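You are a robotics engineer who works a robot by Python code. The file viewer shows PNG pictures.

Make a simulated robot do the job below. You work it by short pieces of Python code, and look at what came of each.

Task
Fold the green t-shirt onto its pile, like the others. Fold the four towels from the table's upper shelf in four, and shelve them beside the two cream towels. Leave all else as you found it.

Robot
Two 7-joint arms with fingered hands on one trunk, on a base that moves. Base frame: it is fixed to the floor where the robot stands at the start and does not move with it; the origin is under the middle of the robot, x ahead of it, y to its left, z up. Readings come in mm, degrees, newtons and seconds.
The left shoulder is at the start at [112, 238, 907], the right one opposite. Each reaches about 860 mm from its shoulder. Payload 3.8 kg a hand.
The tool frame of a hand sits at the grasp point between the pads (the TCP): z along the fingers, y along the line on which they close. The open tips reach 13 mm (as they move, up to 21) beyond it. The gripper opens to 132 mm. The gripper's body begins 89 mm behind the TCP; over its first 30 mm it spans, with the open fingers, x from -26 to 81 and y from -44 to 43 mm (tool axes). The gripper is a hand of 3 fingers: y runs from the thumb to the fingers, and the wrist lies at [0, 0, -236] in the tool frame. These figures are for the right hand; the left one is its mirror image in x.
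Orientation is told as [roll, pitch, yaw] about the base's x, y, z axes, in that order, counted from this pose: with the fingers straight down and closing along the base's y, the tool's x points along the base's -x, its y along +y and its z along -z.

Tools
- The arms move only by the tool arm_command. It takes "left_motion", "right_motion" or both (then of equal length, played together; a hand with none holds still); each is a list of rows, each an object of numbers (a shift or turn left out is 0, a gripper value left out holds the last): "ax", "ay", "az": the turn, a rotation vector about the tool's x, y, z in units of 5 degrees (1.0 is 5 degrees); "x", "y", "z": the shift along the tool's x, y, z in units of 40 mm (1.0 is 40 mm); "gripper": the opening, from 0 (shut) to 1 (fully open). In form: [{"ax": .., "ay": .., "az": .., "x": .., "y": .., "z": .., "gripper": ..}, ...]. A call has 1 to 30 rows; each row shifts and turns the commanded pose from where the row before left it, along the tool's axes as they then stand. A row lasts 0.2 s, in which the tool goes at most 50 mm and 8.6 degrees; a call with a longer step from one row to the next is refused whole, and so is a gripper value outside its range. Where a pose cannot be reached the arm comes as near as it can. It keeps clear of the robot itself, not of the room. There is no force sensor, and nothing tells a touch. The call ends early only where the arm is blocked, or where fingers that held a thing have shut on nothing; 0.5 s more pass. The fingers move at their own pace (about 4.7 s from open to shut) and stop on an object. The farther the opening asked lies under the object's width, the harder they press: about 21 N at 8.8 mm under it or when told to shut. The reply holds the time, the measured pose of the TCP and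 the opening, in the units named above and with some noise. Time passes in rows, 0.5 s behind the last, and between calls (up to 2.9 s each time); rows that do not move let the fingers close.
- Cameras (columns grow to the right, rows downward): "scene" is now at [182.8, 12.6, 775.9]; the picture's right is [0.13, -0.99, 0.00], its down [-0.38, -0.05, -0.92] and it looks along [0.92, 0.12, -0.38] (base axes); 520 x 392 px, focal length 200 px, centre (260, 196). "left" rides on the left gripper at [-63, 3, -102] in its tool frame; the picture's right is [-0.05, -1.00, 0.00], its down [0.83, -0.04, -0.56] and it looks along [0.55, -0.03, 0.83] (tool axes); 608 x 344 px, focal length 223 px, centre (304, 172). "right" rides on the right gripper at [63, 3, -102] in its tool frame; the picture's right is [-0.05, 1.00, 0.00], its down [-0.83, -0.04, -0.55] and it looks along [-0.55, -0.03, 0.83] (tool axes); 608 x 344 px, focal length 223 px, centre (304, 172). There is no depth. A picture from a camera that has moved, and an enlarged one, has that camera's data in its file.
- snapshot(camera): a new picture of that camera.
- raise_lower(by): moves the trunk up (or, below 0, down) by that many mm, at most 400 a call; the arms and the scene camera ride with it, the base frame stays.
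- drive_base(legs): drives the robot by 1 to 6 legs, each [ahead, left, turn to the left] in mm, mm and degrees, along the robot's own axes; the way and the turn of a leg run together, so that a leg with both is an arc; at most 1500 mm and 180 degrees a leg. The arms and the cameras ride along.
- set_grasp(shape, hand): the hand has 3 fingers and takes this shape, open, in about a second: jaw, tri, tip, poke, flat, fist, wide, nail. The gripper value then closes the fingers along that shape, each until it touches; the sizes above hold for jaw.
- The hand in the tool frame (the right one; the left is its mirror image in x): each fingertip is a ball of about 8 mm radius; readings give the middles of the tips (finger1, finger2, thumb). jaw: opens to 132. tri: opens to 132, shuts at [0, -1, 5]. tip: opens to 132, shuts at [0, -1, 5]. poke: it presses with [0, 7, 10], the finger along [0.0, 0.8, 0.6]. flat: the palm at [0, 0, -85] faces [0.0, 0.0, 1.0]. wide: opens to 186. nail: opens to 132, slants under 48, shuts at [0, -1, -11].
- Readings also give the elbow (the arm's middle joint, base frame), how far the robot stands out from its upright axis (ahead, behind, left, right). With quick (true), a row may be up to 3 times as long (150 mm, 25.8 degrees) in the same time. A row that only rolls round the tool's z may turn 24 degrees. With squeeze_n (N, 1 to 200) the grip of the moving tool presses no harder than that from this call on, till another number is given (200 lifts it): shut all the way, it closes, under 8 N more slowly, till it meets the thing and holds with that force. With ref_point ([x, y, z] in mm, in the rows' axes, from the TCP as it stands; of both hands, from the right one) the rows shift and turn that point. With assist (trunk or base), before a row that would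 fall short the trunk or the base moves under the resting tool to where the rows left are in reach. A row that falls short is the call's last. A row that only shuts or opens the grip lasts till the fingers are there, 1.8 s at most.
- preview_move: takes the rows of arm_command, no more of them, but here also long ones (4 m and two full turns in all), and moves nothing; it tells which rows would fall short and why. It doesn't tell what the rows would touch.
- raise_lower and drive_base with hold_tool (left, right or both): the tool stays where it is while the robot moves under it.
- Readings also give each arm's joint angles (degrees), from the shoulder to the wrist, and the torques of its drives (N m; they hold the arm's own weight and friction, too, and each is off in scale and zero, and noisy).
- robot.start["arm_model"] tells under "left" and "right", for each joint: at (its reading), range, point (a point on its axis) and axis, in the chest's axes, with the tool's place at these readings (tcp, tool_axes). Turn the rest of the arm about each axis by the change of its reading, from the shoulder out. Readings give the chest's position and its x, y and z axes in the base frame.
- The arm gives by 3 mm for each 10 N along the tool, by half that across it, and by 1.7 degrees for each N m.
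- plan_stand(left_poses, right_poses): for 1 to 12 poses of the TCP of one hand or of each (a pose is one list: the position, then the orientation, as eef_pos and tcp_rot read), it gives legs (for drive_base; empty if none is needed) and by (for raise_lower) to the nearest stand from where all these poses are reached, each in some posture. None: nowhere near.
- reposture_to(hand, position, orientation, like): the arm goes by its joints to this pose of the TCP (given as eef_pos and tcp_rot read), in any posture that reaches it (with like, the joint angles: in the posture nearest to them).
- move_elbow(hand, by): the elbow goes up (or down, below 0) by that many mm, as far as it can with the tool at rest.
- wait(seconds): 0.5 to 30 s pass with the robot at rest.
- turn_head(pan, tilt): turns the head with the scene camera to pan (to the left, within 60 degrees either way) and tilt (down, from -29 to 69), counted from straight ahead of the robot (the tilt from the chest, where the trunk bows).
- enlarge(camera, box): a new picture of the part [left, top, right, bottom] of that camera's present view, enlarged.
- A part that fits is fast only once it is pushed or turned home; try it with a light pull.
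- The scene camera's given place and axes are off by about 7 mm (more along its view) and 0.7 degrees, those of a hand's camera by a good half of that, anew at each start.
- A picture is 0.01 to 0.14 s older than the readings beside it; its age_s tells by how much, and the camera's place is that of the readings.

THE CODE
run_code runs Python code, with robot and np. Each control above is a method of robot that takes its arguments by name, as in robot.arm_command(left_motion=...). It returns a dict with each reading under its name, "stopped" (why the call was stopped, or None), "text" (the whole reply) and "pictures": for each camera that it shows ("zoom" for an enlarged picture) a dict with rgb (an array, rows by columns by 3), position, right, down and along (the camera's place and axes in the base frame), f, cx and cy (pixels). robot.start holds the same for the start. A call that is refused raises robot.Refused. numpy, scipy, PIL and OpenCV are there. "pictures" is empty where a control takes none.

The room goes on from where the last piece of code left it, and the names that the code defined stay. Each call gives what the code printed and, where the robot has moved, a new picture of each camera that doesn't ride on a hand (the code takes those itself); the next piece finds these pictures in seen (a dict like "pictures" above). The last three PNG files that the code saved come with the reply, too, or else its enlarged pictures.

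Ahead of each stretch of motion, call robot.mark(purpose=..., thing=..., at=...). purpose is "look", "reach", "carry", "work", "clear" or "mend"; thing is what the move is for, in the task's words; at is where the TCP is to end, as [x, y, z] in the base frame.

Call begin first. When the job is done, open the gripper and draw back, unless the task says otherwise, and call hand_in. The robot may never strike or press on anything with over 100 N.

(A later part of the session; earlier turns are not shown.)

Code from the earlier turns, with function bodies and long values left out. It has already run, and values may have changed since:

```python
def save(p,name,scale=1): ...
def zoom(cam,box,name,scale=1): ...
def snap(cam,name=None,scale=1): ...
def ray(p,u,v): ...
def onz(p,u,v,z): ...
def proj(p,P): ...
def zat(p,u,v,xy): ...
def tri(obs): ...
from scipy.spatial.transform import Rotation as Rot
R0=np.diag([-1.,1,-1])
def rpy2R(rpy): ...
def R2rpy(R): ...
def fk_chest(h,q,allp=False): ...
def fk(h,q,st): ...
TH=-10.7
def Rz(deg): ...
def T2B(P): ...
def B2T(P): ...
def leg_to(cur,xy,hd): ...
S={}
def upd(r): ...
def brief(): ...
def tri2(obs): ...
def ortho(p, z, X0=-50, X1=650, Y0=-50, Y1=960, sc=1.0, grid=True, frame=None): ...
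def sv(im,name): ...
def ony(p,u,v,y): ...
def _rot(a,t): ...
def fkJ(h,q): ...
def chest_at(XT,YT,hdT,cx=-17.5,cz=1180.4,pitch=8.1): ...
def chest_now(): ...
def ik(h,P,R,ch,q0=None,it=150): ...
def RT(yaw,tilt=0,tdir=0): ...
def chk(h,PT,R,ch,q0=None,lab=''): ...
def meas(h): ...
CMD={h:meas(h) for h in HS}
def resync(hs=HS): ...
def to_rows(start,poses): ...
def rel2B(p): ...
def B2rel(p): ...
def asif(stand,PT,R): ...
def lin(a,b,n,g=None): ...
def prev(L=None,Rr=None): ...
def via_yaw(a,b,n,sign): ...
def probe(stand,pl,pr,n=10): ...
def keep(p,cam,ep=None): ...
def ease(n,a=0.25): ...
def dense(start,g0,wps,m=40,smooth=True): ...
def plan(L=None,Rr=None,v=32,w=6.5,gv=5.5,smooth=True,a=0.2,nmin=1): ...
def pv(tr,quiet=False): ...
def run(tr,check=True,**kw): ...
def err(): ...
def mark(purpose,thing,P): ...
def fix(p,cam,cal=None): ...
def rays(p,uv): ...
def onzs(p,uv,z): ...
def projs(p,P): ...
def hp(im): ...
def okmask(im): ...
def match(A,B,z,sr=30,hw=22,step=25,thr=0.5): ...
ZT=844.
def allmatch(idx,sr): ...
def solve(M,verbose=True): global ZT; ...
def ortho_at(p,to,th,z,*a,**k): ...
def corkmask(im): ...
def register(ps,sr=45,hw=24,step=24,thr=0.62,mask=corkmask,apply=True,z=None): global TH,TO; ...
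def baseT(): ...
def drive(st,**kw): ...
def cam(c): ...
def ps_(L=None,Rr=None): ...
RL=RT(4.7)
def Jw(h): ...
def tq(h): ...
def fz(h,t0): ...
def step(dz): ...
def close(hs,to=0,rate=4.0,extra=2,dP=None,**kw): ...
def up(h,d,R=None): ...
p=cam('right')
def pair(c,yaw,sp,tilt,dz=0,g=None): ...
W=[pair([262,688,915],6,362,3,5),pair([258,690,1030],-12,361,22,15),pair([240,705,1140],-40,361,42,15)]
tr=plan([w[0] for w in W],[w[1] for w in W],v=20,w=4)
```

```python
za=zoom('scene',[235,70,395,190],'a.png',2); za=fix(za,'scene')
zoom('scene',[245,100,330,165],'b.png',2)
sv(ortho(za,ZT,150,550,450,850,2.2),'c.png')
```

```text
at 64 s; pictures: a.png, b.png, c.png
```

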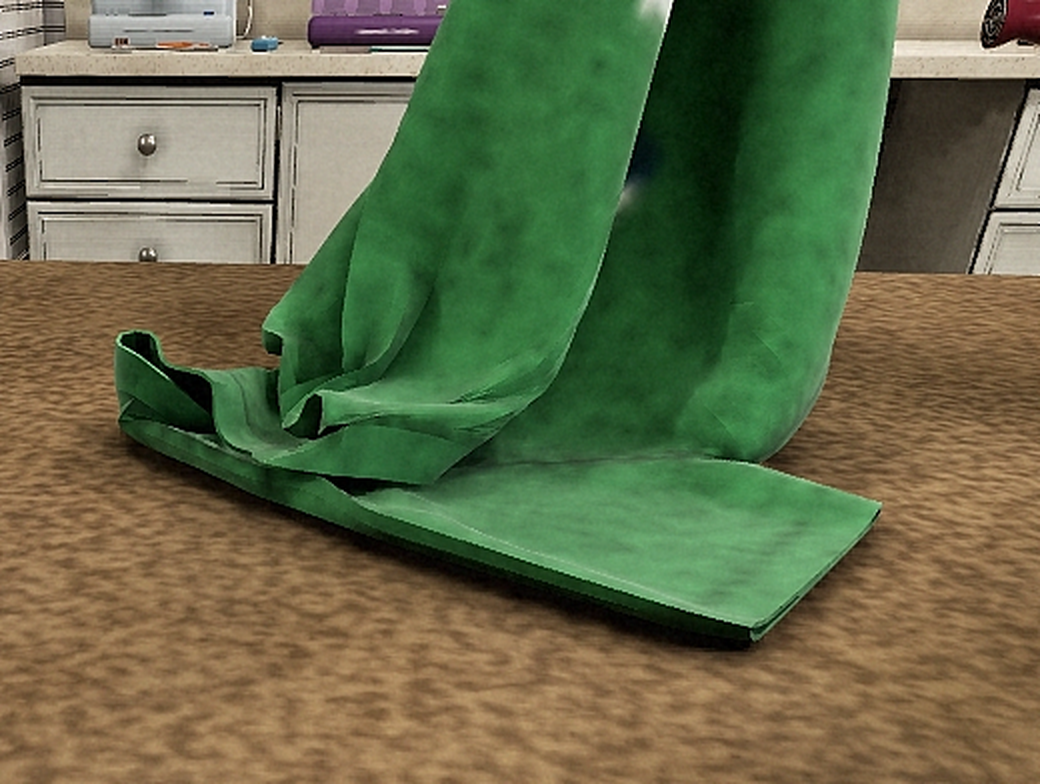

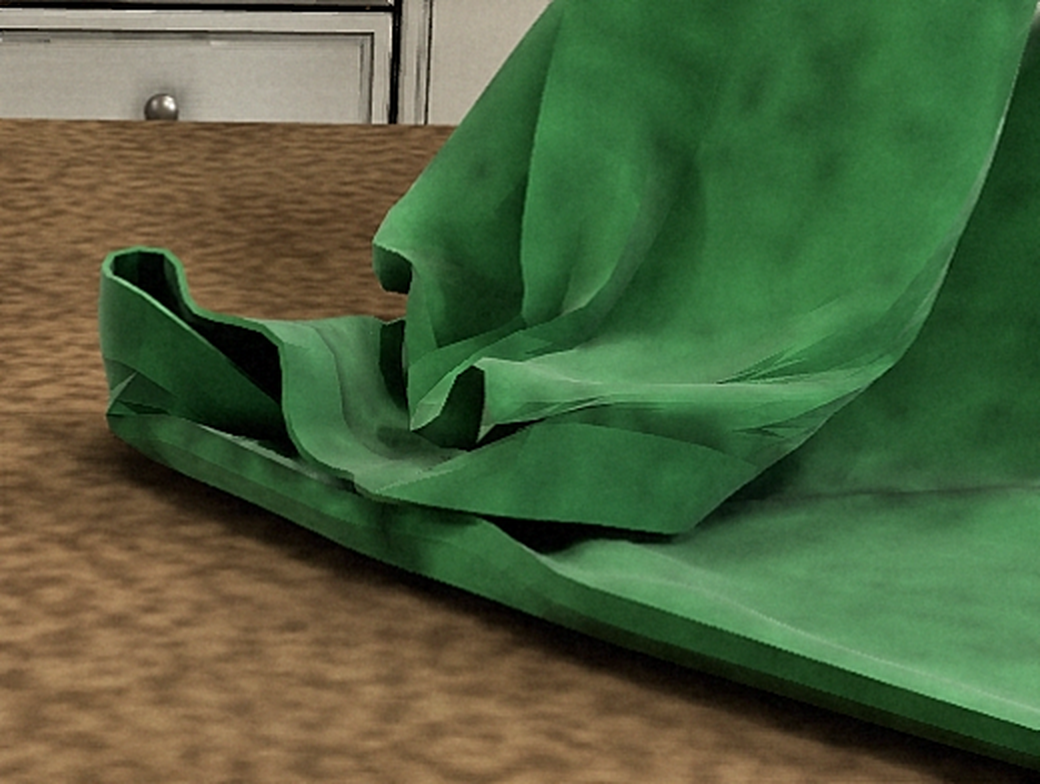

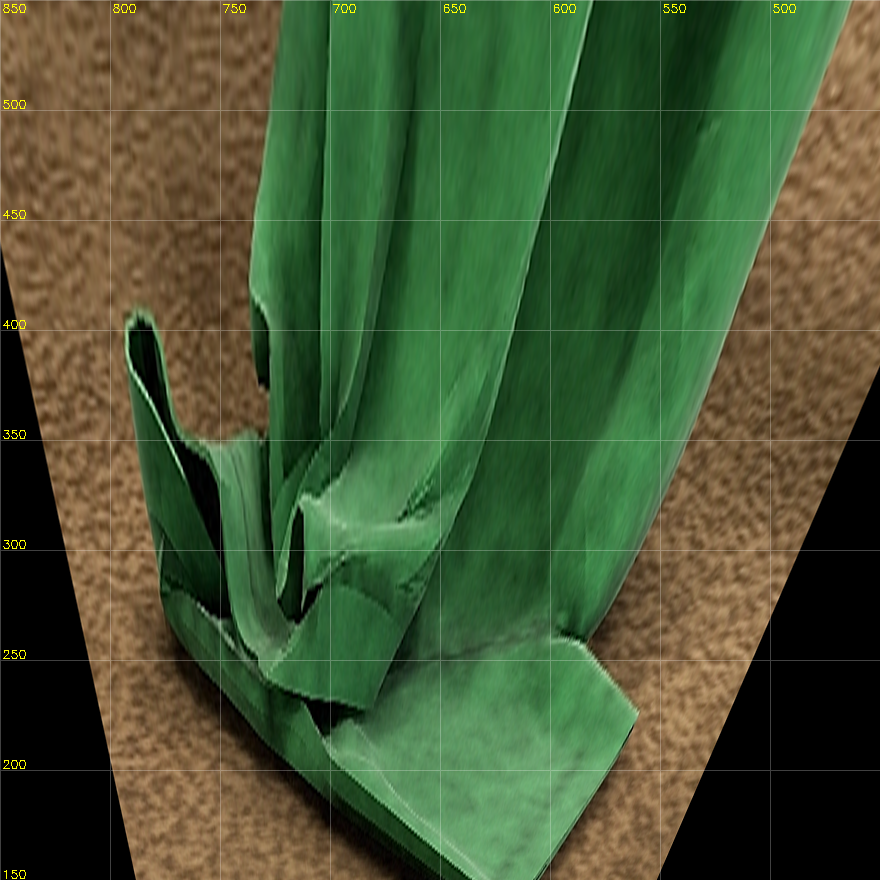

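```python
hd=S['robot x, y, heading'][2]
mark('mend','green t-shirt',rel2B([380,290,1020]))
tr=plan([(rel2B([380,290,1020]),Rz(hd)@R0,46)],None,v=35)
if pv(tr):
    r=run(tr)
    r=drive((-305,600,0),hold_tool='right'); err()
    r=upd(robot.turn_head(pan=0,tilt=15))
    ps=cam('scene'); pl=cam('left'); register([ps,pl]); print(baseT())
    save(ps,'a.png',2); snap('right','b.png',1.7); save(pl,'c.png',1.7)
```

```text
preview 16 rows ok
base [-301.93  628.24   37.17] None cut short: leg 1
left T [-178.  1091.9 1019.9] meas-cmd [0. 0. 0.] [0. 0. 0.] w 45.2 q [120.  97. -79. 126. 112. -92. 145.]
right T [ 377.7  589.5 1154.1] meas-cmd [0. 0. 0.] [0. 0. 0.] w 7.8 q [ 35.  95.  24. 100.  94. -84.  10.]
register n 77 inliers 47 shift [ 6.4   1.   -0.52] at [147.61 831.03]
[-297.25  633.35   36.65]
at 70 s; pictures: scene, a.png, b.png, c.png
```

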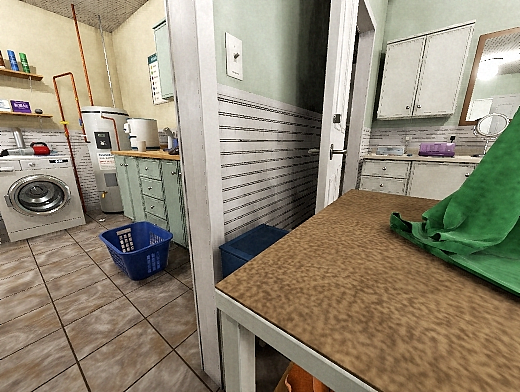

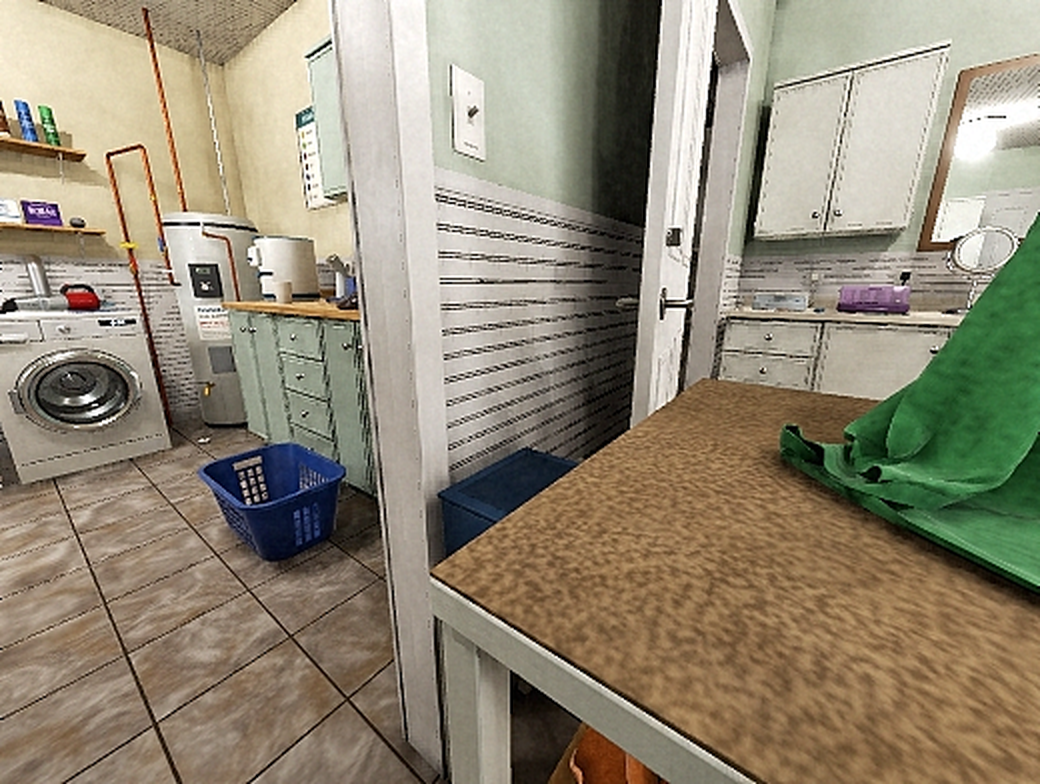

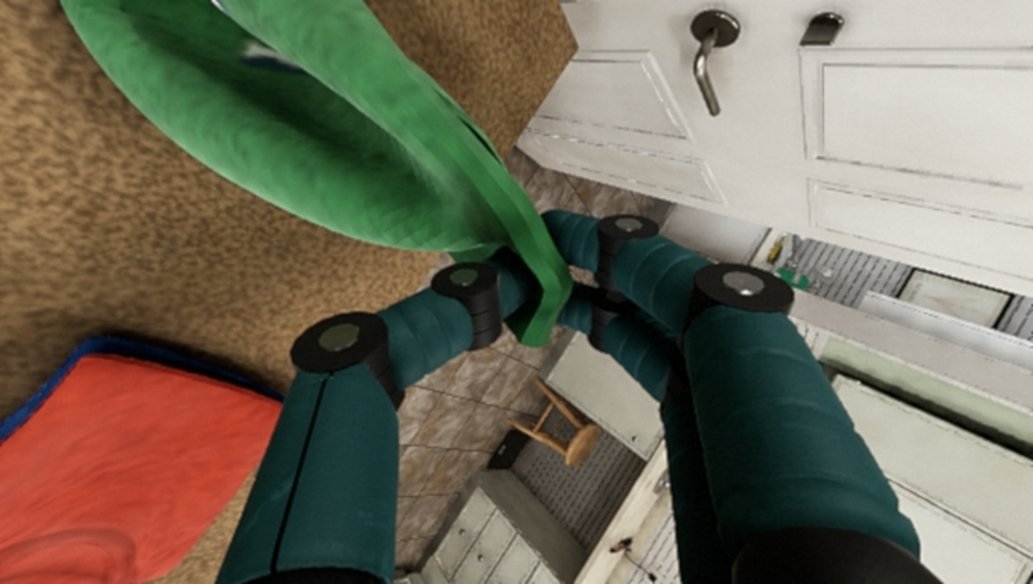

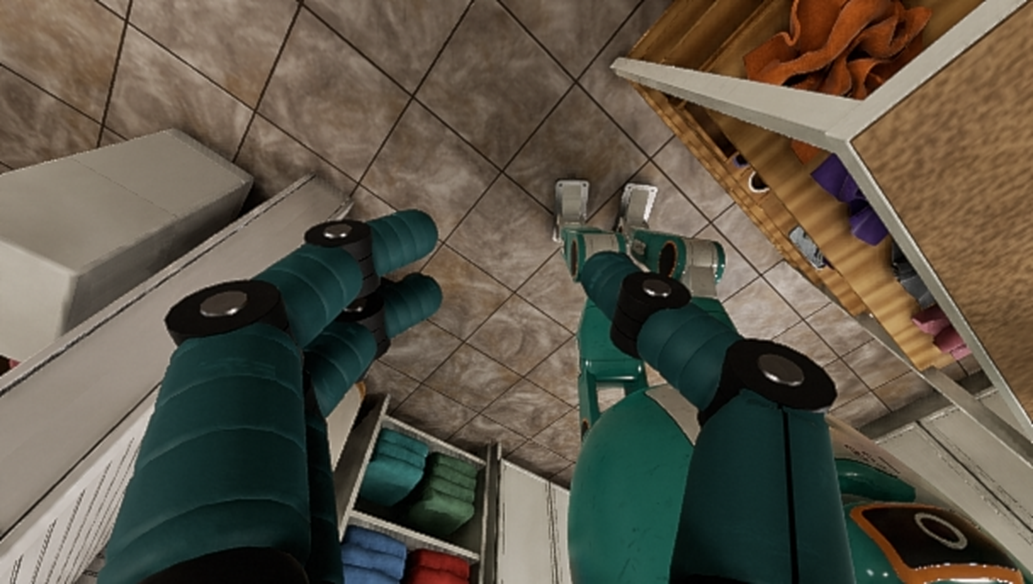

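```python
mark('mend','green t-shirt',T2B([230,560,1190]))
tr=plan(None,[(T2B([230,560,1190]),RT(-5,50,15),None)],v=20,w=5)
if pv(tr):
    r=run(tr); err()
    r=drive((-312,605,0),hold_tool='right'); err(); print(r['text'][-500:])
    ps=cam('scene'); pl=cam('left'); register([ps,pl]); print(baseT())
    save(ps,'a.png',2); snap('right','b.png',1.7); save(pl,'c.png',1.7)
```

```text
preview 12 rows ok
left T [-168.8 1095.9 1019.8] meas-cmd [ 0.4 -0.  -0.1] [0. 0. 0.] w 45.2 q [120.  97. -79. 126. 112. -92. 145.]
right T [ 229.9  560.  1189.4] meas-cmd [-0.1 -0.  -0.6] [ 0.1  0.2 -0. ] w 7.8 q [  34.  101.   45.  137.   89. -110.    2.]
base [-310.01  614.23    9.35] None cut short: leg 1
left T [  21.1  961.8 1019.7] meas-cmd [0. 0. 0.] [0. 0. 0.] w 45.2 q [120.  97. -79. 126. 112. -92. 145.]
right T [ 230.3  560.4 1189.9] meas-cmd [0. 0. 0.] [0. 0. 0.] w 7.8 q [ -1. 147.  53. 115.  94. -55.   2.]
2, 3.1], [-0.1, -4.8, -0.1]]
right_joint angles: [-0.9, 146.8, 53.1, 115.0, 94.4, -55.2, 1.7]
right_joint torques: [8.76, 3.9, 6.21, -4.4, -0.6, 0.49, -0.06]
right_elbow: [806.1, 348.0, 1368.0]
trunk travel left (down, up): [-417.0, 64.0]
robot x, y, heading: [641.2, 750.9, -0.7]
stands out: [540.0, 280.0, 590.0, 470.0]
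chest position: [671.0, 749.1, 1119.4]
chest axes: [[0.9315, -0.0124, -0.3637], [0.0133, 0.9999, -0.0002], [0.3636, -0.0047, 0.9315]]
head pan, tilt: [0.0, 15.1]
cut short: leg 1
register n 134 inliers 73 shift [1.85 0.13 1.16] at [126.78 745.54]
[-305.41  605.52   10.51]
at 79 s; pictures: scene, a.png, b.png, c.png
```

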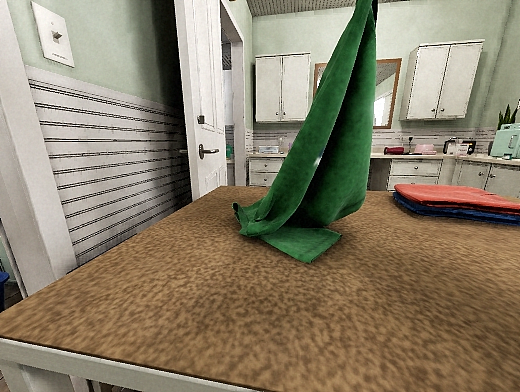

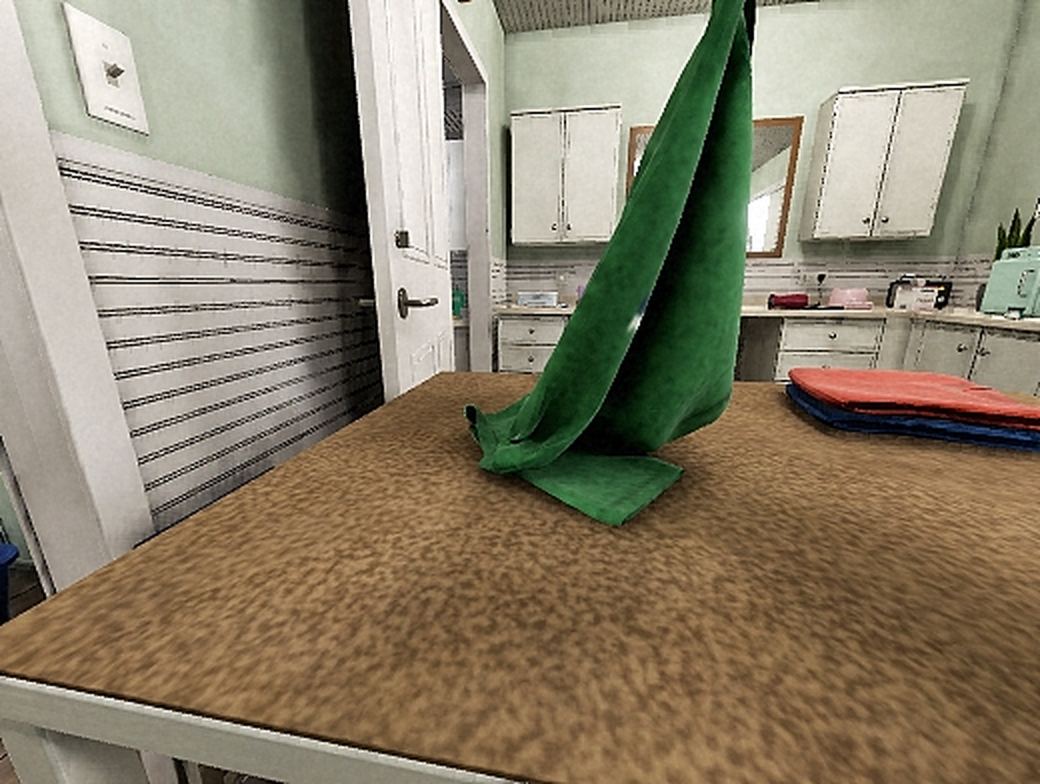

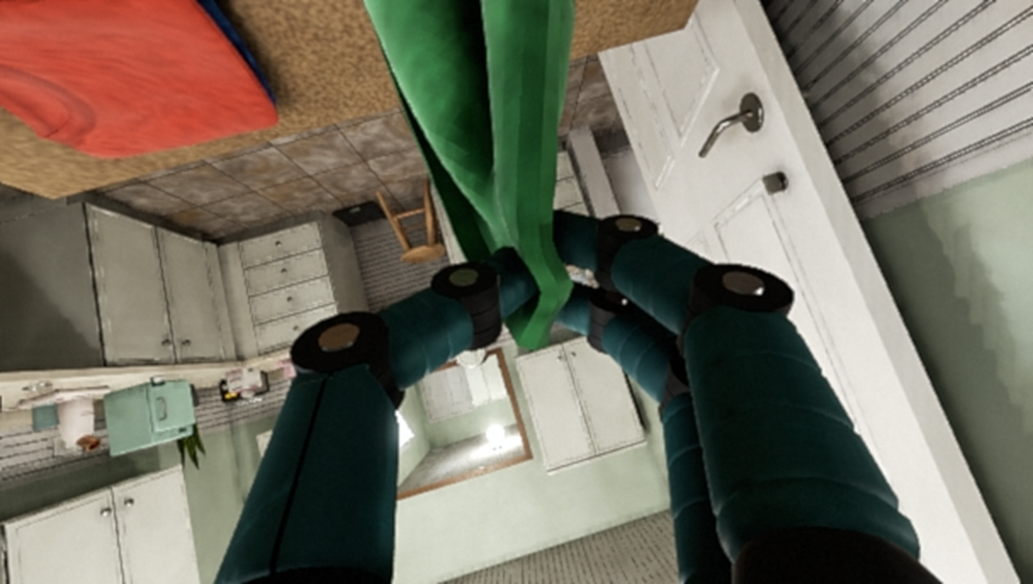

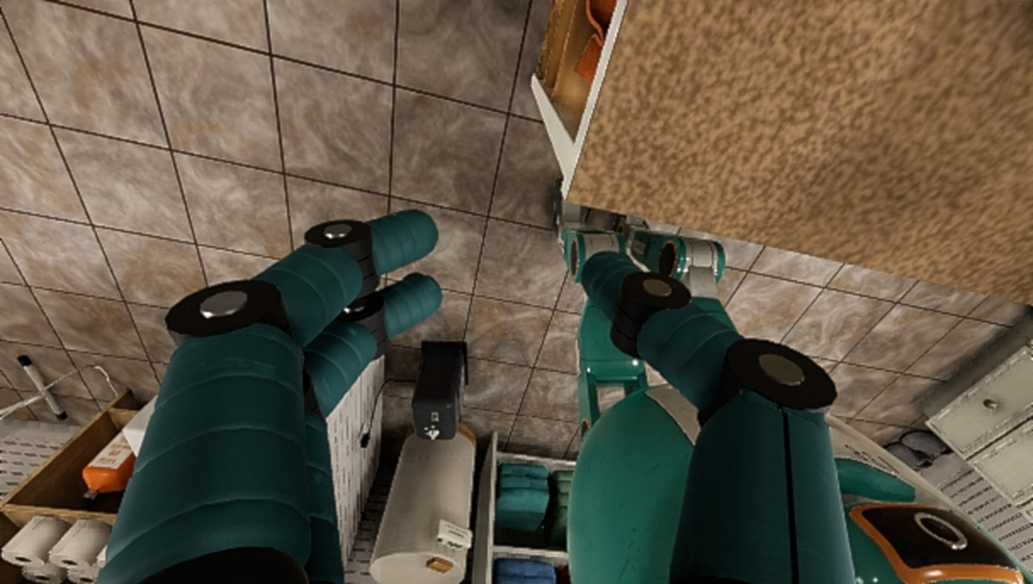

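```python
r=upd(robot.move_elbow(hand='right',by=-230)); resync(['right']); err(); print(B2T(S['right_elbow']))
W=[(T2B([150,590,1090]),RT(0,45,15),None),(T2B([50,680,900]),RT(5,35,25),None)]
tr=plan(None,W,v=20,w=5)
if pv(tr):
    mark('mend','green t-shirt',W[-1][0])
    r=run(tr); err(); r=upd(robot.turn_head(pan=0,tilt=33))
    ps=cam('scene'); save(ps,'a.png',2); snap('right','b.png',1.7)
```

```text
left T [  18.5  959.6 1019.7] meas-cmd [-0.1 -0.2  0. ] [0. 0. 0.] w 45.2 q [120.  97. -79. 126. 112. -92. 145.]
right T [ 236.1  562.4 1189.8] meas-cmd [0. 0. 0.] [0. 0. 0.] w 7.8 q [-61. 146. 126. 115.  70. -92.  -3.]
[  45.49  233.64 1233.  ]
preview 21 rows [('right hand would fall short', 'row 9, 10, 11, 12, 13, 14, 15, 16, 17, 18, 19, 20, 21 (row 9: joint 2 at its end (1 is at the shoulder); short by 18.0 mm and 1.0 degrees; another posture of the arm reaches the last pose; with assist the robot looks for a place from which the rows are in reach)')]
at 81 s; pictures: scene
```

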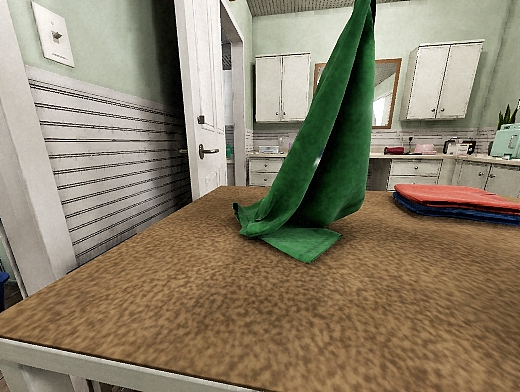

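```python
def jpath(h,q1,n=8):
    q0=np.array(S[h+'_joint angles']); c,C=chest_now()
    for t in np.linspace(0,1,n+1):
        P,A,J,pts=fkJ(h,q0+(q1-q0)*t); print('  ',np.round(B2T(C@P+c)),np.round(Rz(-TH)@C@A[:,2],2),np.round(B2T(C@pts[3]+c)))
for PT,R in(([150,590,1090],RT(0,45,15)),([180,580,1130],RT(0,45,15))):
    q=chk('right',PT,R,chest_now(),[100,60,-60,100,85,-90,-30]); jpath('right',q)
```

```text
right [ 150  590 1090] err 0.0 0.0 [127.  66. -69. 140.  75. -93.  23.] elbowT [  80.  262. 1264.]
   [ 236.  563. 1190.] [ 0.74  0.21 -0.64] [  45.  234. 1233.]
   [ 242.  482. 1231.] [ 0.85 -0.02 -0.52] [  -8.  198. 1287.]
   [ 239.  384. 1254.] [ 0.87 -0.19 -0.45] [ -63.  154. 1295.]
   [ 231.  308. 1239.] [ 0.84 -0.26 -0.48] [ -95.  114. 1264.]
   [ 233.  289. 1193.] [ 0.81 -0.19 -0.56] [ -91.   91. 1214.]
   [ 240.  340. 1144.] [ 0.77 -0.03 -0.64] [ -50.   96. 1171.]
   [ 231.  437. 1115.] [ 0.71  0.14 -0.69] [  10.  132. 1161.]
   [ 194.  535. 1101.] [ 0.66  0.23 -0.71] [  63.  192. 1194.]
   [ 150.  590. 1090.] [ 0.68  0.18 -0.71] [  80.  262. 1264.]
 right [ 180  580 1130] err 0.0 0.0 [127.  70. -66. 133.  78. -92.  13.] elbowT [  69.  244. 1266.]
   [ 236.  563. 1190.] [ 0.74  0.21 -0.64] [  45.  234. 1233.]
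   [ 243.  485. 1234.] [ 0.85 -0.01 -0.52] [  -7.  200. 1287.]
   [ 241.  389. 1263.] [ 0.87 -0.18 -0.45] [ -61.  158. 1299.]
   [ 234.  310. 1256.] [ 0.85 -0.25 -0.47] [ -95.  118. 1271.]
   [ 236.  283. 1217.] [ 0.81 -0.19 -0.55] [ -94.   94. 1224.]
   [ 247.  323. 1172.] [ 0.78 -0.04 -0.63] [ -58.   95. 1183.]
   [ 247.  413. 1144.] [ 0.72  0.13 -0.68] [  -1.  126. 1171.]
   [ 220.  512. 1135.] [ 0.67  0.22 -0.71] [  50.  179. 1201.]
   [ 180.  580. 1130.] [ 0.68  0.18 -0.71] [  69.  244. 1266.]
at 81 s; pictures: none, as the robot has not moved
```

```python
def ik_free(h,P,R,q,ch,it=40):
    c,C=ch; Pc=C.T@(np.array(P)-c); Rc=C.T@R; q=np.array(q,float)
    for k in range(it):
        p,A,J,pts=fkJ(h,q); e=np.r_[Pc-p,200*Rot.from_matrix(Rc@A.T).as_rotvec()]
        if np.linalg.norm(e)<0.2: break
        J=J.copy(); J[3:]*=200; dq=J.T@np.linalg.solve(J@J.T+25*np.eye(6),e); q+=np.degrees(dq*min(1,0.2/np.abs(dq).max()))
    return q
def manifold(h,P,R,q,ch,sgn,n=70,ds=5):
    q=ik_free(h,P,R,q,ch); out=[]; pv_=None
    for i in range(n):
        p,A,J,pts=fkJ(h,q); out.append(np.r_[q,B2T(ch[1]@pts[3]+ch[0])])
        nv=np.linalg.svd(J)[2][-1]
        if pv_ is None: nv=nv*np.sign(nv[0])*sgn
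        elif nv@pv_<0: nv=-nv
        pv_=nv; q=ik_free(h,P,R,q+ds*nv,ch)
    return np.array(out)
ch=chest_now(); q0=S['right_joint angles']
for PT,R in(([236,562,1190],RT(-5,50,15)),([236,520,1150],RT(0,45,15)),([200,500,1100],RT(0,45,15)),([230,500,1150],RT(0,55,30)),([200,520,1120],RT(0,55,40))):
    m=manifold('right',T2B(PT),R,q0,ch,+1,60); print(PT); print(np.round(m[::8]))
```

```text
[236, 562, 1190]
[[ -61.  147.  125.  115.   70.  -93.   -2.   46.  237. 1234.]
 [ -38.  142.   98.  114.   80.  -79.    1.    8.  225. 1291.]
 [ -15.  143.   70.  114.   88.  -65.    3.  -34.  231. 1340.]
 [   7.  152.   43.  115.   99.  -50.    2.  -87.  259. 1387.]
 [  20.  166.   23.  116.  117.  -32.   -7. -148.  318. 1424.]
 [  24.  179.   12.  116.  144.  -21.  -28. -186.  374. 1434.]
 [  26.  187.    5.  116.  173.  -17.  -54. -205.  413. 1432.]
 [  26.  194.    0.  116.  202.  -18.  -79. -218.  449. 1426.]]
[236, 520, 1150]
[[ -67.  139.  125.  118.   74.  -89.  -10.   28.  197. 1221.]
 [ -43.  135.   97.  118.   82.  -77.   -7.   -3.  191. 1272.]
 [ -18.  137.   69.  118.   89.  -65.   -6.  -35.  198. 1316.]
 [   4.  144.   42.  119.   98.  -51.   -7.  -77.  223. 1364.]
 [  18.  159.   20.  120.  114.  -33.  -15. -132.  282. 1411.]
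 [  23.  173.    8.  120.  140.  -21.  -35. -168.  343. 1431.]
 [  24.  181.    2.  120.  169.  -17.  -61. -185.  384. 1434.]
 [  24.  188.   -2.  120.  198.  -17.  -87. -196.  420. 1431.]]
[200, 500, 1100]
[[ -73.  133.  124.  132.   72.  -85.   -2.    5.  165. 1212.]
 [ -47.  129.   96.  131.   77.  -75.    0.  -18.  163. 1256.]
 [ -20.  130.   68.  131.   81.  -66.    2.  -42.  170. 1295.]
 [   4.  137.   41.  132.   86.  -53.    4.  -77.  191. 1342.]
 [  21.  154.   18.  133.   94.  -33.    4. -133.  251. 1400.]
 [  26.  173.    5.  133.  113.  -13.   -9. -181.  337. 1431.]
 [  26.  179.    1.  133.  142.   -7.  -35. -194.  370. 1434.]
 [  26.  182.   -0.  133.  170.   -5.  -63. -199.  385. 1434.]]
[230, 500, 1150]
[[ -79.  123.  131.  128.   74.  -64.   -8.  -34.  129. 1214.]
 [ -53.  121.  102.  127.   78.  -57.   -6.  -49.  129. 1241.]
 [ -25.  121.   74.  127.   81.  -52.   -5.  -62.  132. 1263.]
 [   1.  124.   45.  128.   84.  -45.   -4.  -79.  140. 1291.]
 [  23.  136.   18.  129.   90.  -31.   -3. -115.  170. 1343.]
 [  29.  155.    2.  129.  106.  -10.  -11. -161.  243. 1403.]
 [  29.  161.   -1.  129.  135.   -4.  -37. -172.  270. 1415.]
 [  29.  163.   -3.  129.  163.   -3.  -65. -176.  280. 1419.]]
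[200, 520, 1120]
[[ -86.  120.  131.  133.   76.  -53.   -4.  -49.  117. 1211.]
 [ -58.  118.  103.  132.   79.  -48.   -3.  -59.  119. 1233.]
 [ -30.  118.   75.  132.   81.  -44.   -2.  -67.  121. 1250.]
 [  -3.  120.   46.  133.   84.  -39.   -0.  -78.  127. 1272.]
 [  21.  130.   19.  134.   87.  -28.    1. -105.  148. 1318.]
 [  28.  150.    1.  135.   99.   -6.   -3. -150.  220. 1389.]
 [  28.  154.   -1.  135.  127.   -2.  -30. -157.  237. 1399.]
 [  28.  155.   -1.  135.  155.   -1.  -58. -159.  241. 1401.]]
at 81 s; pictures: none, as the robot has not moved
```

```python
for td,tl in((45,45),(60,45),(60,52)):
    W=[(T2B([150,585,1090]),RT(0,tl,td*0.7),None),(T2B([45,660,905]),RT(10,tl-8,td),None)]
    tr=plan(None,W,v=20,w=5)
    if pv(tr): break
else: tr=None
if tr:
    mark('mend','green t-shirt',W[-1][0])
    r=run(tr); err(); r=upd(robot.turn_head(pan=0,tilt=33))
    ps=cam('scene'); save(ps,'a.png',2); snap('right','b.png',1.7)
```

```text
preview 20 rows [('right hand would fall short', 'row 14, 15, 16, 17, 18, 19, 20 (row 14: joint 2, 4 at its end (1 is at the shoulder); short by 11.0 mm and 1.0 degrees; the last pose is in reach with the trunk moved by 50.0 mm; with assist the robot looks for a place from which the rows are in reach)')]
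preview 20 rows [('right hand would fall short', 'row 17, 18, 19, 20 (row 17: joint 2, 4 at its end (1 is at the shoulder); short by 21.0 mm and 1.0 degrees; the last pose is in reach with the trunk moved by 50.0 mm; with assist the robot looks for a place from which the rows are in reach)')]
preview 20 rows [('right hand would fall short', 'row 12, 13, 14, 16 (row 12: joint 4 at its end (1 is at the shoulder); short by 10.0 mm and 1.0 degrees; the last pose is in reach with the trunk moved by 50.0 mm; with assist the robot looks for a place from which the rows are in reach)')]
at 81 s; pictures: scene
```

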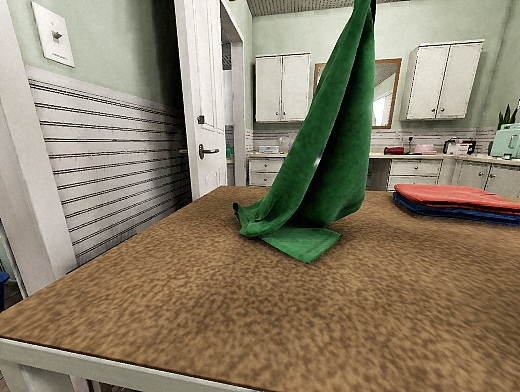

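```python
r=upd(robot.raise_lower(by=60,hold_tool='right')); print(r['text'].split('\n')[-1]); r=upd(robot.turn_head(pan=0,tilt=33)); resync(); err()
for td,tl,X in((45,45,55),(60,45,55),(60,45,80),(70,45,90)):
    W=[(T2B([160,585,1090]),RT(0,tl,td*0.7),None),(T2B([X,660,905]),RT(10,tl-8,td),None)]
    tr=plan(None,W,v=20,w=5)
    if pv(tr): break
else: tr=None
if tr:
    mark('mend','green t-shirt',W[-1][0])
    r=run(tr); err()
    ps=cam('scene'); save(ps,'a.png',2); snap('right','b.png',1.7)
```

```text
head pan, tilt: [0.0, 15.1]
left T [  18.8  959.3 1079.2] meas-cmd [0. 0. 0.] [0. 0. 0.] w 45.2 q [  83.   84.  -52.  116.  106. -100.  145.]
right T [ 236.4  562.3 1189.1] meas-cmd [0. 0. 0.] [0. 0. 0.] w 7.8 q [-62. 147.  97. 113.  70. -69.   3.]
preview 20 rows [('right hand would fall short', 'row 10, 11, 12, 13, 14, 15, 16, 17, 18, 19, 20 (row 10: joint 1, 2 at its end (1 is at the shoulder); short by 5.0 mm and 0.0 degrees; another posture of the arm reaches the last pose; with assist the robot looks for a place from which the rows are in reach)')]
preview 20 rows [('right hand would fall short', 'row 13, 14, 15, 16, 17, 18, 19, 20 (row 13: joint 1, 2 at its end (1 is at the shoulder); short by 18.0 mm and 1.0 degrees; another posture of the arm reaches the last pose; with assist the robot looks for a place from which the rows are in reach)')]
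preview 19 rows [('right hand would fall short', 'row 12, 13, 14, 15, 16, 17, 18, 19 (row 12: joint 1, 2 at its end (1 is at the shoulder); short by 9.0 mm and 1.0 degrees; another posture of the arm reaches the last pose; with assist the robot looks for a place from which the rows are in reach)')]
preview 19 rows [('right hand would fall short', 'row 13, 14, 15, 16, 17, 18, 19 (row 13: joint 1, 2 at its end (1 is at the shoulder); short by 12.0 mm and 1.0 degrees; another posture of the arm reaches the last pose; with assist the robot looks for a place from which the rows are in reach)')]
at 85 s; pictures: scene
```

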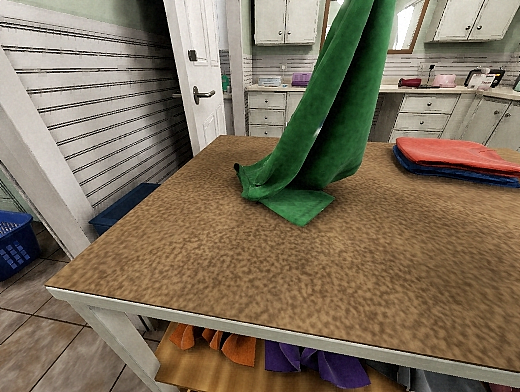

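```python
ok=[]
for X,Y in((50,620),(50,580),(80,600),(50,540),(90,560),(120,600)):
    for tl,td in((15,60),(30,60),(45,75),(30,95),(55,95)):
        W=[(T2B([160,565,1090]),RT(0,45,td*0.7),None),(T2B([X,Y,910]),RT(10,tl,td),None)]
        tr=plan(None,W,v=30,w=8)
        n=len(tr['right']); r_=robot.preview_move(right_motion=to_rows(CMD['right'],tr['right']))
        good=not any('short' in k for k in r_)
        if good: ok.append((X,Y,tl,td))
print(ok)
```

```text
[(50, 540, 30, 60), (50, 540, 45, 75), (50, 540, 30, 95), (90, 560, 45, 75)]
at 85 s; pictures: scene
```

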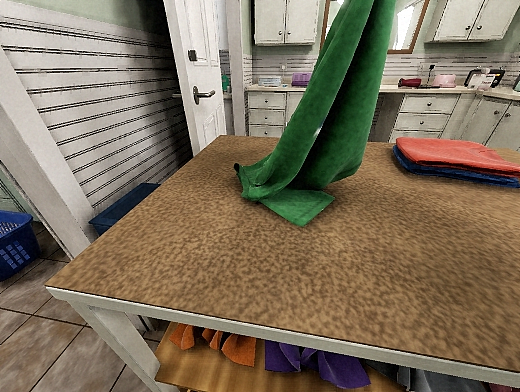

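```python
W=[(T2B([160,565,1090]),RT(0,45,52),None),(T2B([50,540,905]),RT(10,42,72),None)]
tr=plan(None,W,v=20,w=5)
if pv(tr):
    mark('mend','green t-shirt',W[-1][0])
    r=run(tr); err()
    ps=cam('scene'); save(ps,'a.png',2); snap('right','b.png',1.7)
```

```text
preview 20 rows ok
left T [  18.4  959.  1080.3] meas-cmd [-0.4 -0.3  1.1] [ 0.1 -0.1 -0. ] w 45.2 q [  83.   84.  -52.  117.  107. -101.  145.]
right T [ 50.2 539.4 905.4] meas-cmd [ 0.2 -0.6  0.4] [ 0.  -0.1 -0.2] w 7.1 q [-66. 141.  46. 135.   7. -14.  55.]
at 89 s; pictures: scene, a.png, b.png
```

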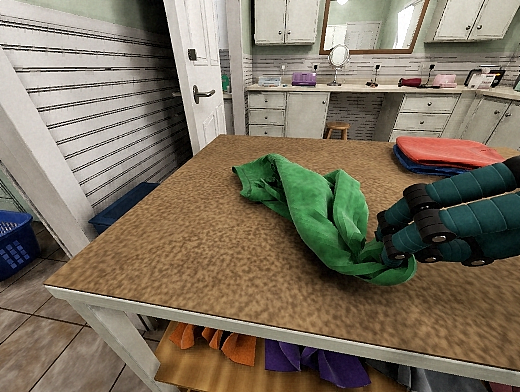

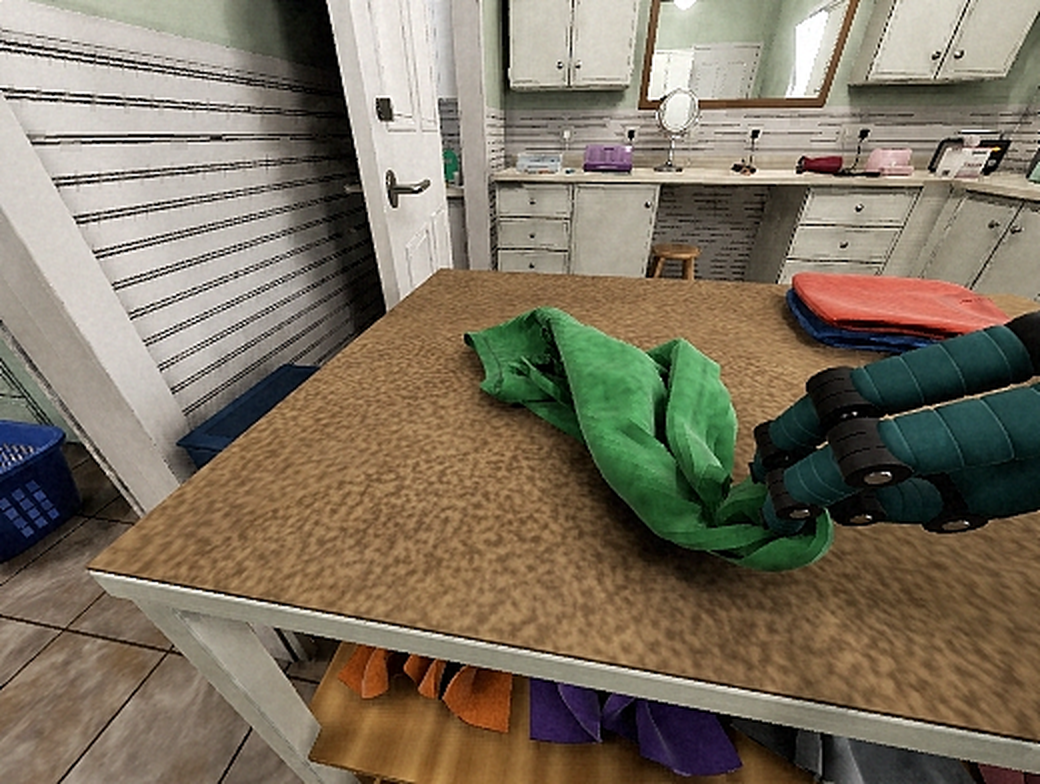

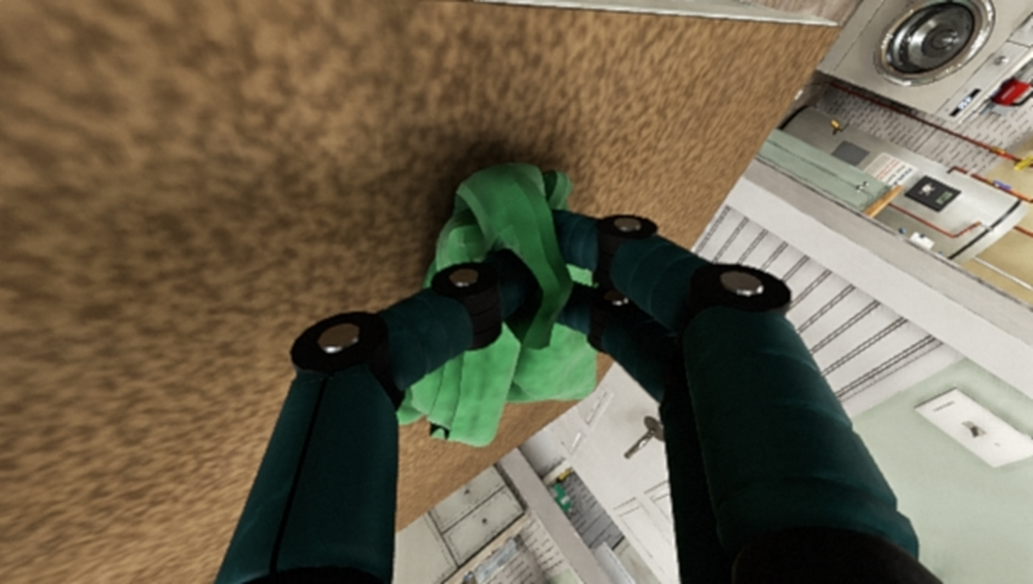

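```python
mark('mend','green t-shirt',T2B([120,400,1000]))
r=close(['right'],to=40,rate=5.5,extra=1)
snap('scene','a.png',2)
tr=plan(None,[(T2B([62,505,960]),CMD['right'][1],46)],v=20)
if pv(tr):
    r=run(tr)
    PT=[110,400,1000]; R=RT(0)
    q=chk('right',PT,R,chest_now(),[80,50,-50,100,80,-100,-35]); jpath('right',q)
    snap('scene','b.png',2)
```

```text
preview 4 rows ok
 right [ 110  400 1000] err 0.0 0.0 [ 75.  83. -55. 124.  98. -92. -20.] elbowT [ -21.  131. 1224.]
   [ 62. 504. 960.] [ 0.21  0.63 -0.75] [ -73.  171. 1357.]
   [ 149.  445. 1003.] [ 0.52  0.51 -0.69] [-110.  141. 1358.]
   [ 201.  378. 1036.] [ 0.71  0.33 -0.63] [-138.  114. 1342.]
   [ 223.  323. 1047.] [ 0.76  0.17 -0.63] [-152.   91. 1315.]
   [ 223.  296. 1035.] [ 0.71  0.07 -0.7 ] [-150.   77. 1282.]
   [ 210.  301. 1012.] [ 0.59  0.05 -0.8 ] [-132.   74. 1250.]
   [185. 331. 993.] [ 0.42  0.07 -0.91] [-100.   82. 1227.]
   [151. 369. 988.] [ 0.21  0.07 -0.98] [ -61.  101. 1217.]
   [ 110.  400. 1000.] [ 0.  0. -1.] [ -21.  131. 1224.]
at 94 s; pictures: scene, a.png, b.png
```

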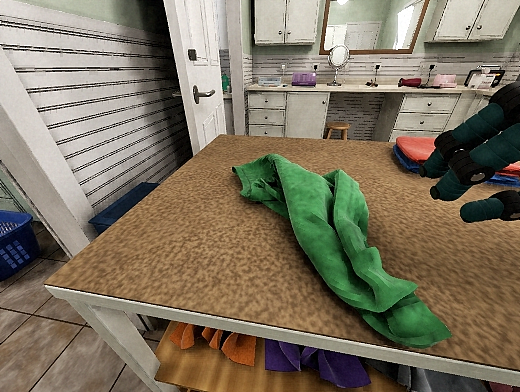

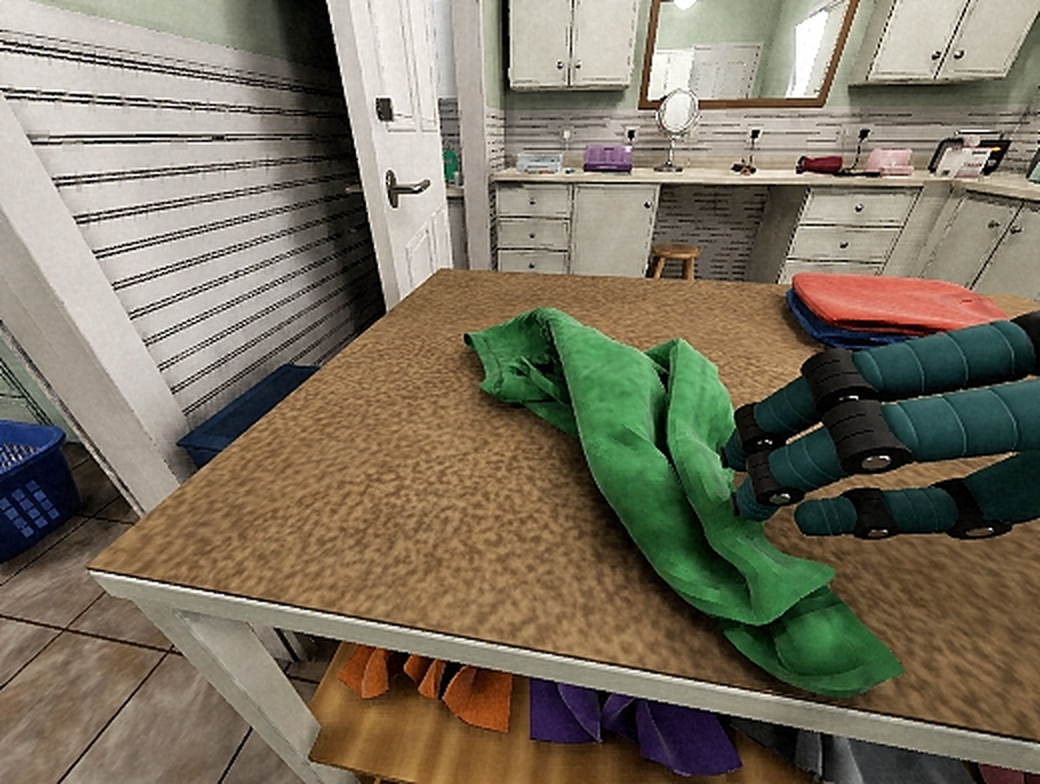

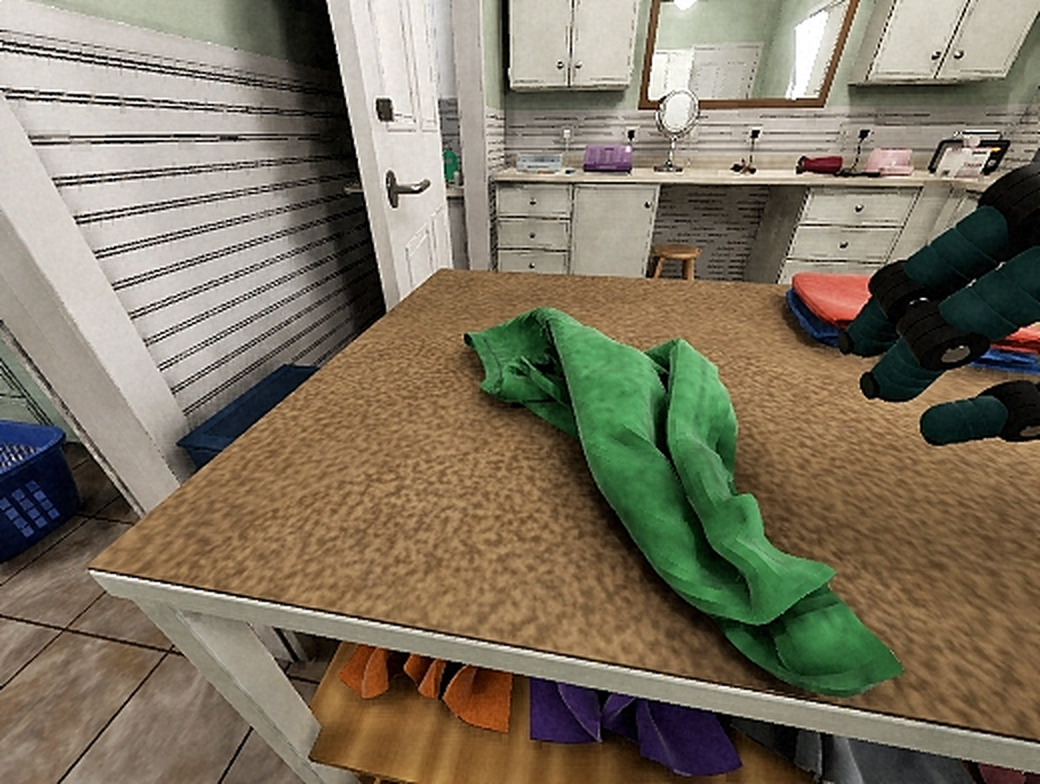

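```python
PT=[75,490,990]; R=RT(0)
q=chk('right',PT,R,chest_now(),[85,50,-50,100,80,-100,-35])
def repost(h,PT,R,q):
    r=upd(robot.reposture_to(hand=h,position=[float(x) for x in T2B(PT)],orientation=[float(x) for x in R2rpy(R)],like=[float(x) for x in q])); resync([h]); print(r['stopped']); return r
r=repost('right',PT,R,q); err()
pr_=cam('right'); save(pr_,'a.png',1.7)
za=fix(robot.enlarge(camera='scene',box=[300,200,470,360])['pictures']['zoom'],'scene'); save(za,'b.png',2)
zb=fix(robot.enlarge(camera='scene',box=[220,140,400,280])['pictures']['zoom'],'scene'); save(zb,'c.png',2)
```

```text
right [ 75 490 990] err 0.0 0.0 [ 85.  69. -65. 128.  97. -90.  -2.] elbowT [  35.  194. 1222.]
None
left T [  18.4  959.4 1080.2] meas-cmd [-0.4  0.1  1. ] [ 0.1 -0.1 -0. ] w 45.2 q [  83.   84.  -52.  117.  107. -100.  145.]
right T [ 75.1 489.7 989.9] meas-cmd [0. 0. 0.] [0. 0. 0.] w 43.5 q [ 85.  69. -65. 128.  96. -90.  -2.]
at 99 s; pictures: scene, a.png, b.png, c.png
```

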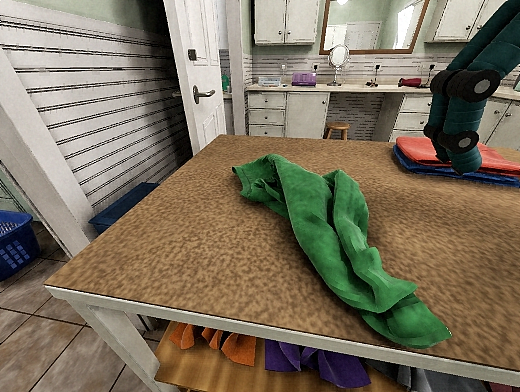

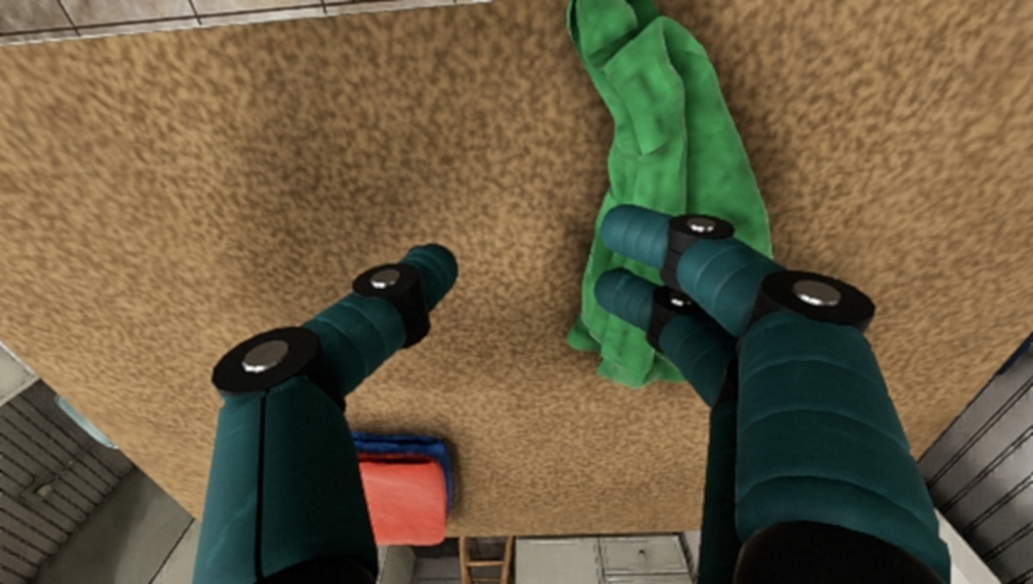

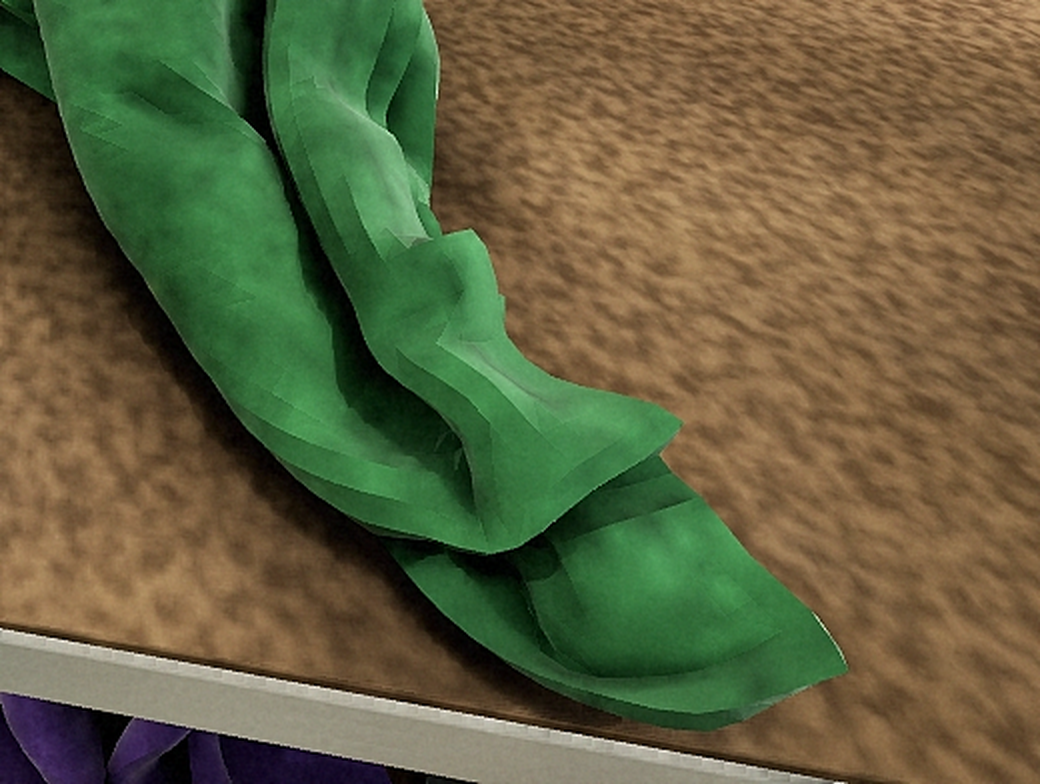

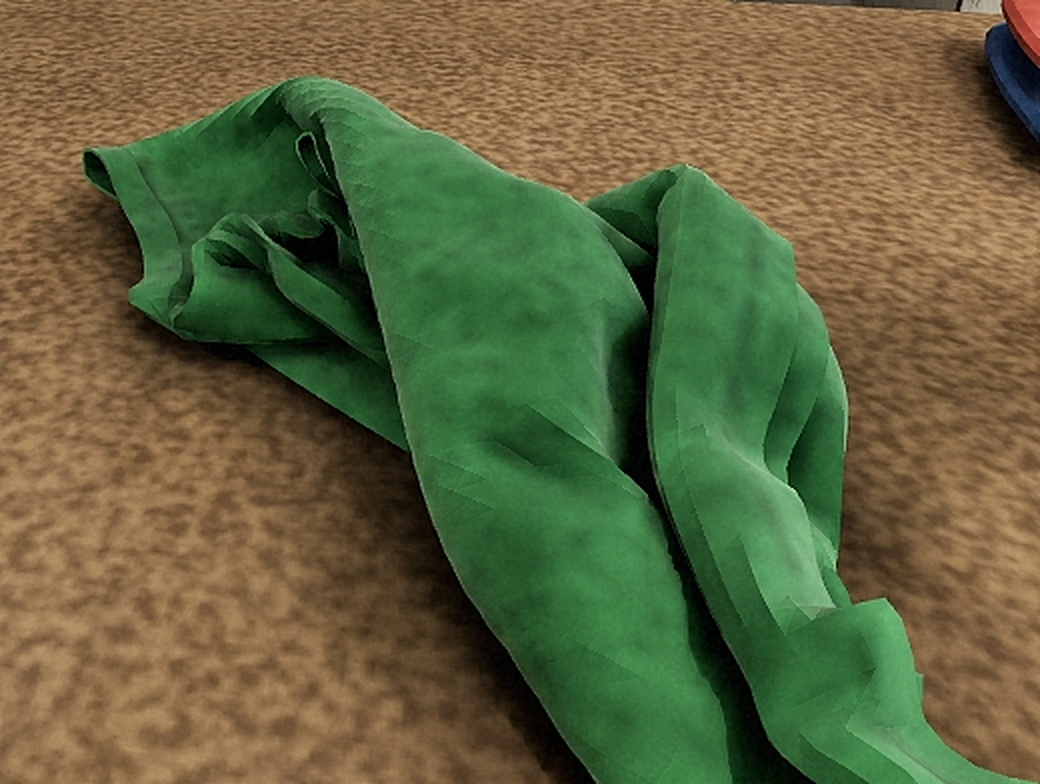

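```python
def zm(c,box): return fix(robot.enlarge(camera=c,box=box)['pictures']['zoom'],c)
z1=zm('right',[300,0,460,100]); save(z1,'a.png',1.7)
z2=zm('right',[300,140,460,240]); save(z2,'b.png',1.7)
z3=zm('scene',[375,290,460,355]); save(z3,'c.png',2)
print(B2T(onz(za,846/2,668/2,848)),B2T(onz(za,700/2,728/2,845)),B2T(onz(za,660/2,455/2,848)))
```

```text
[  6.66 493.28 848.  ] [ -6.87 521.72 845.  ] [ 44.97 508.01 848.  ]
at 99 s; pictures: a.png, b.png, c.png
```

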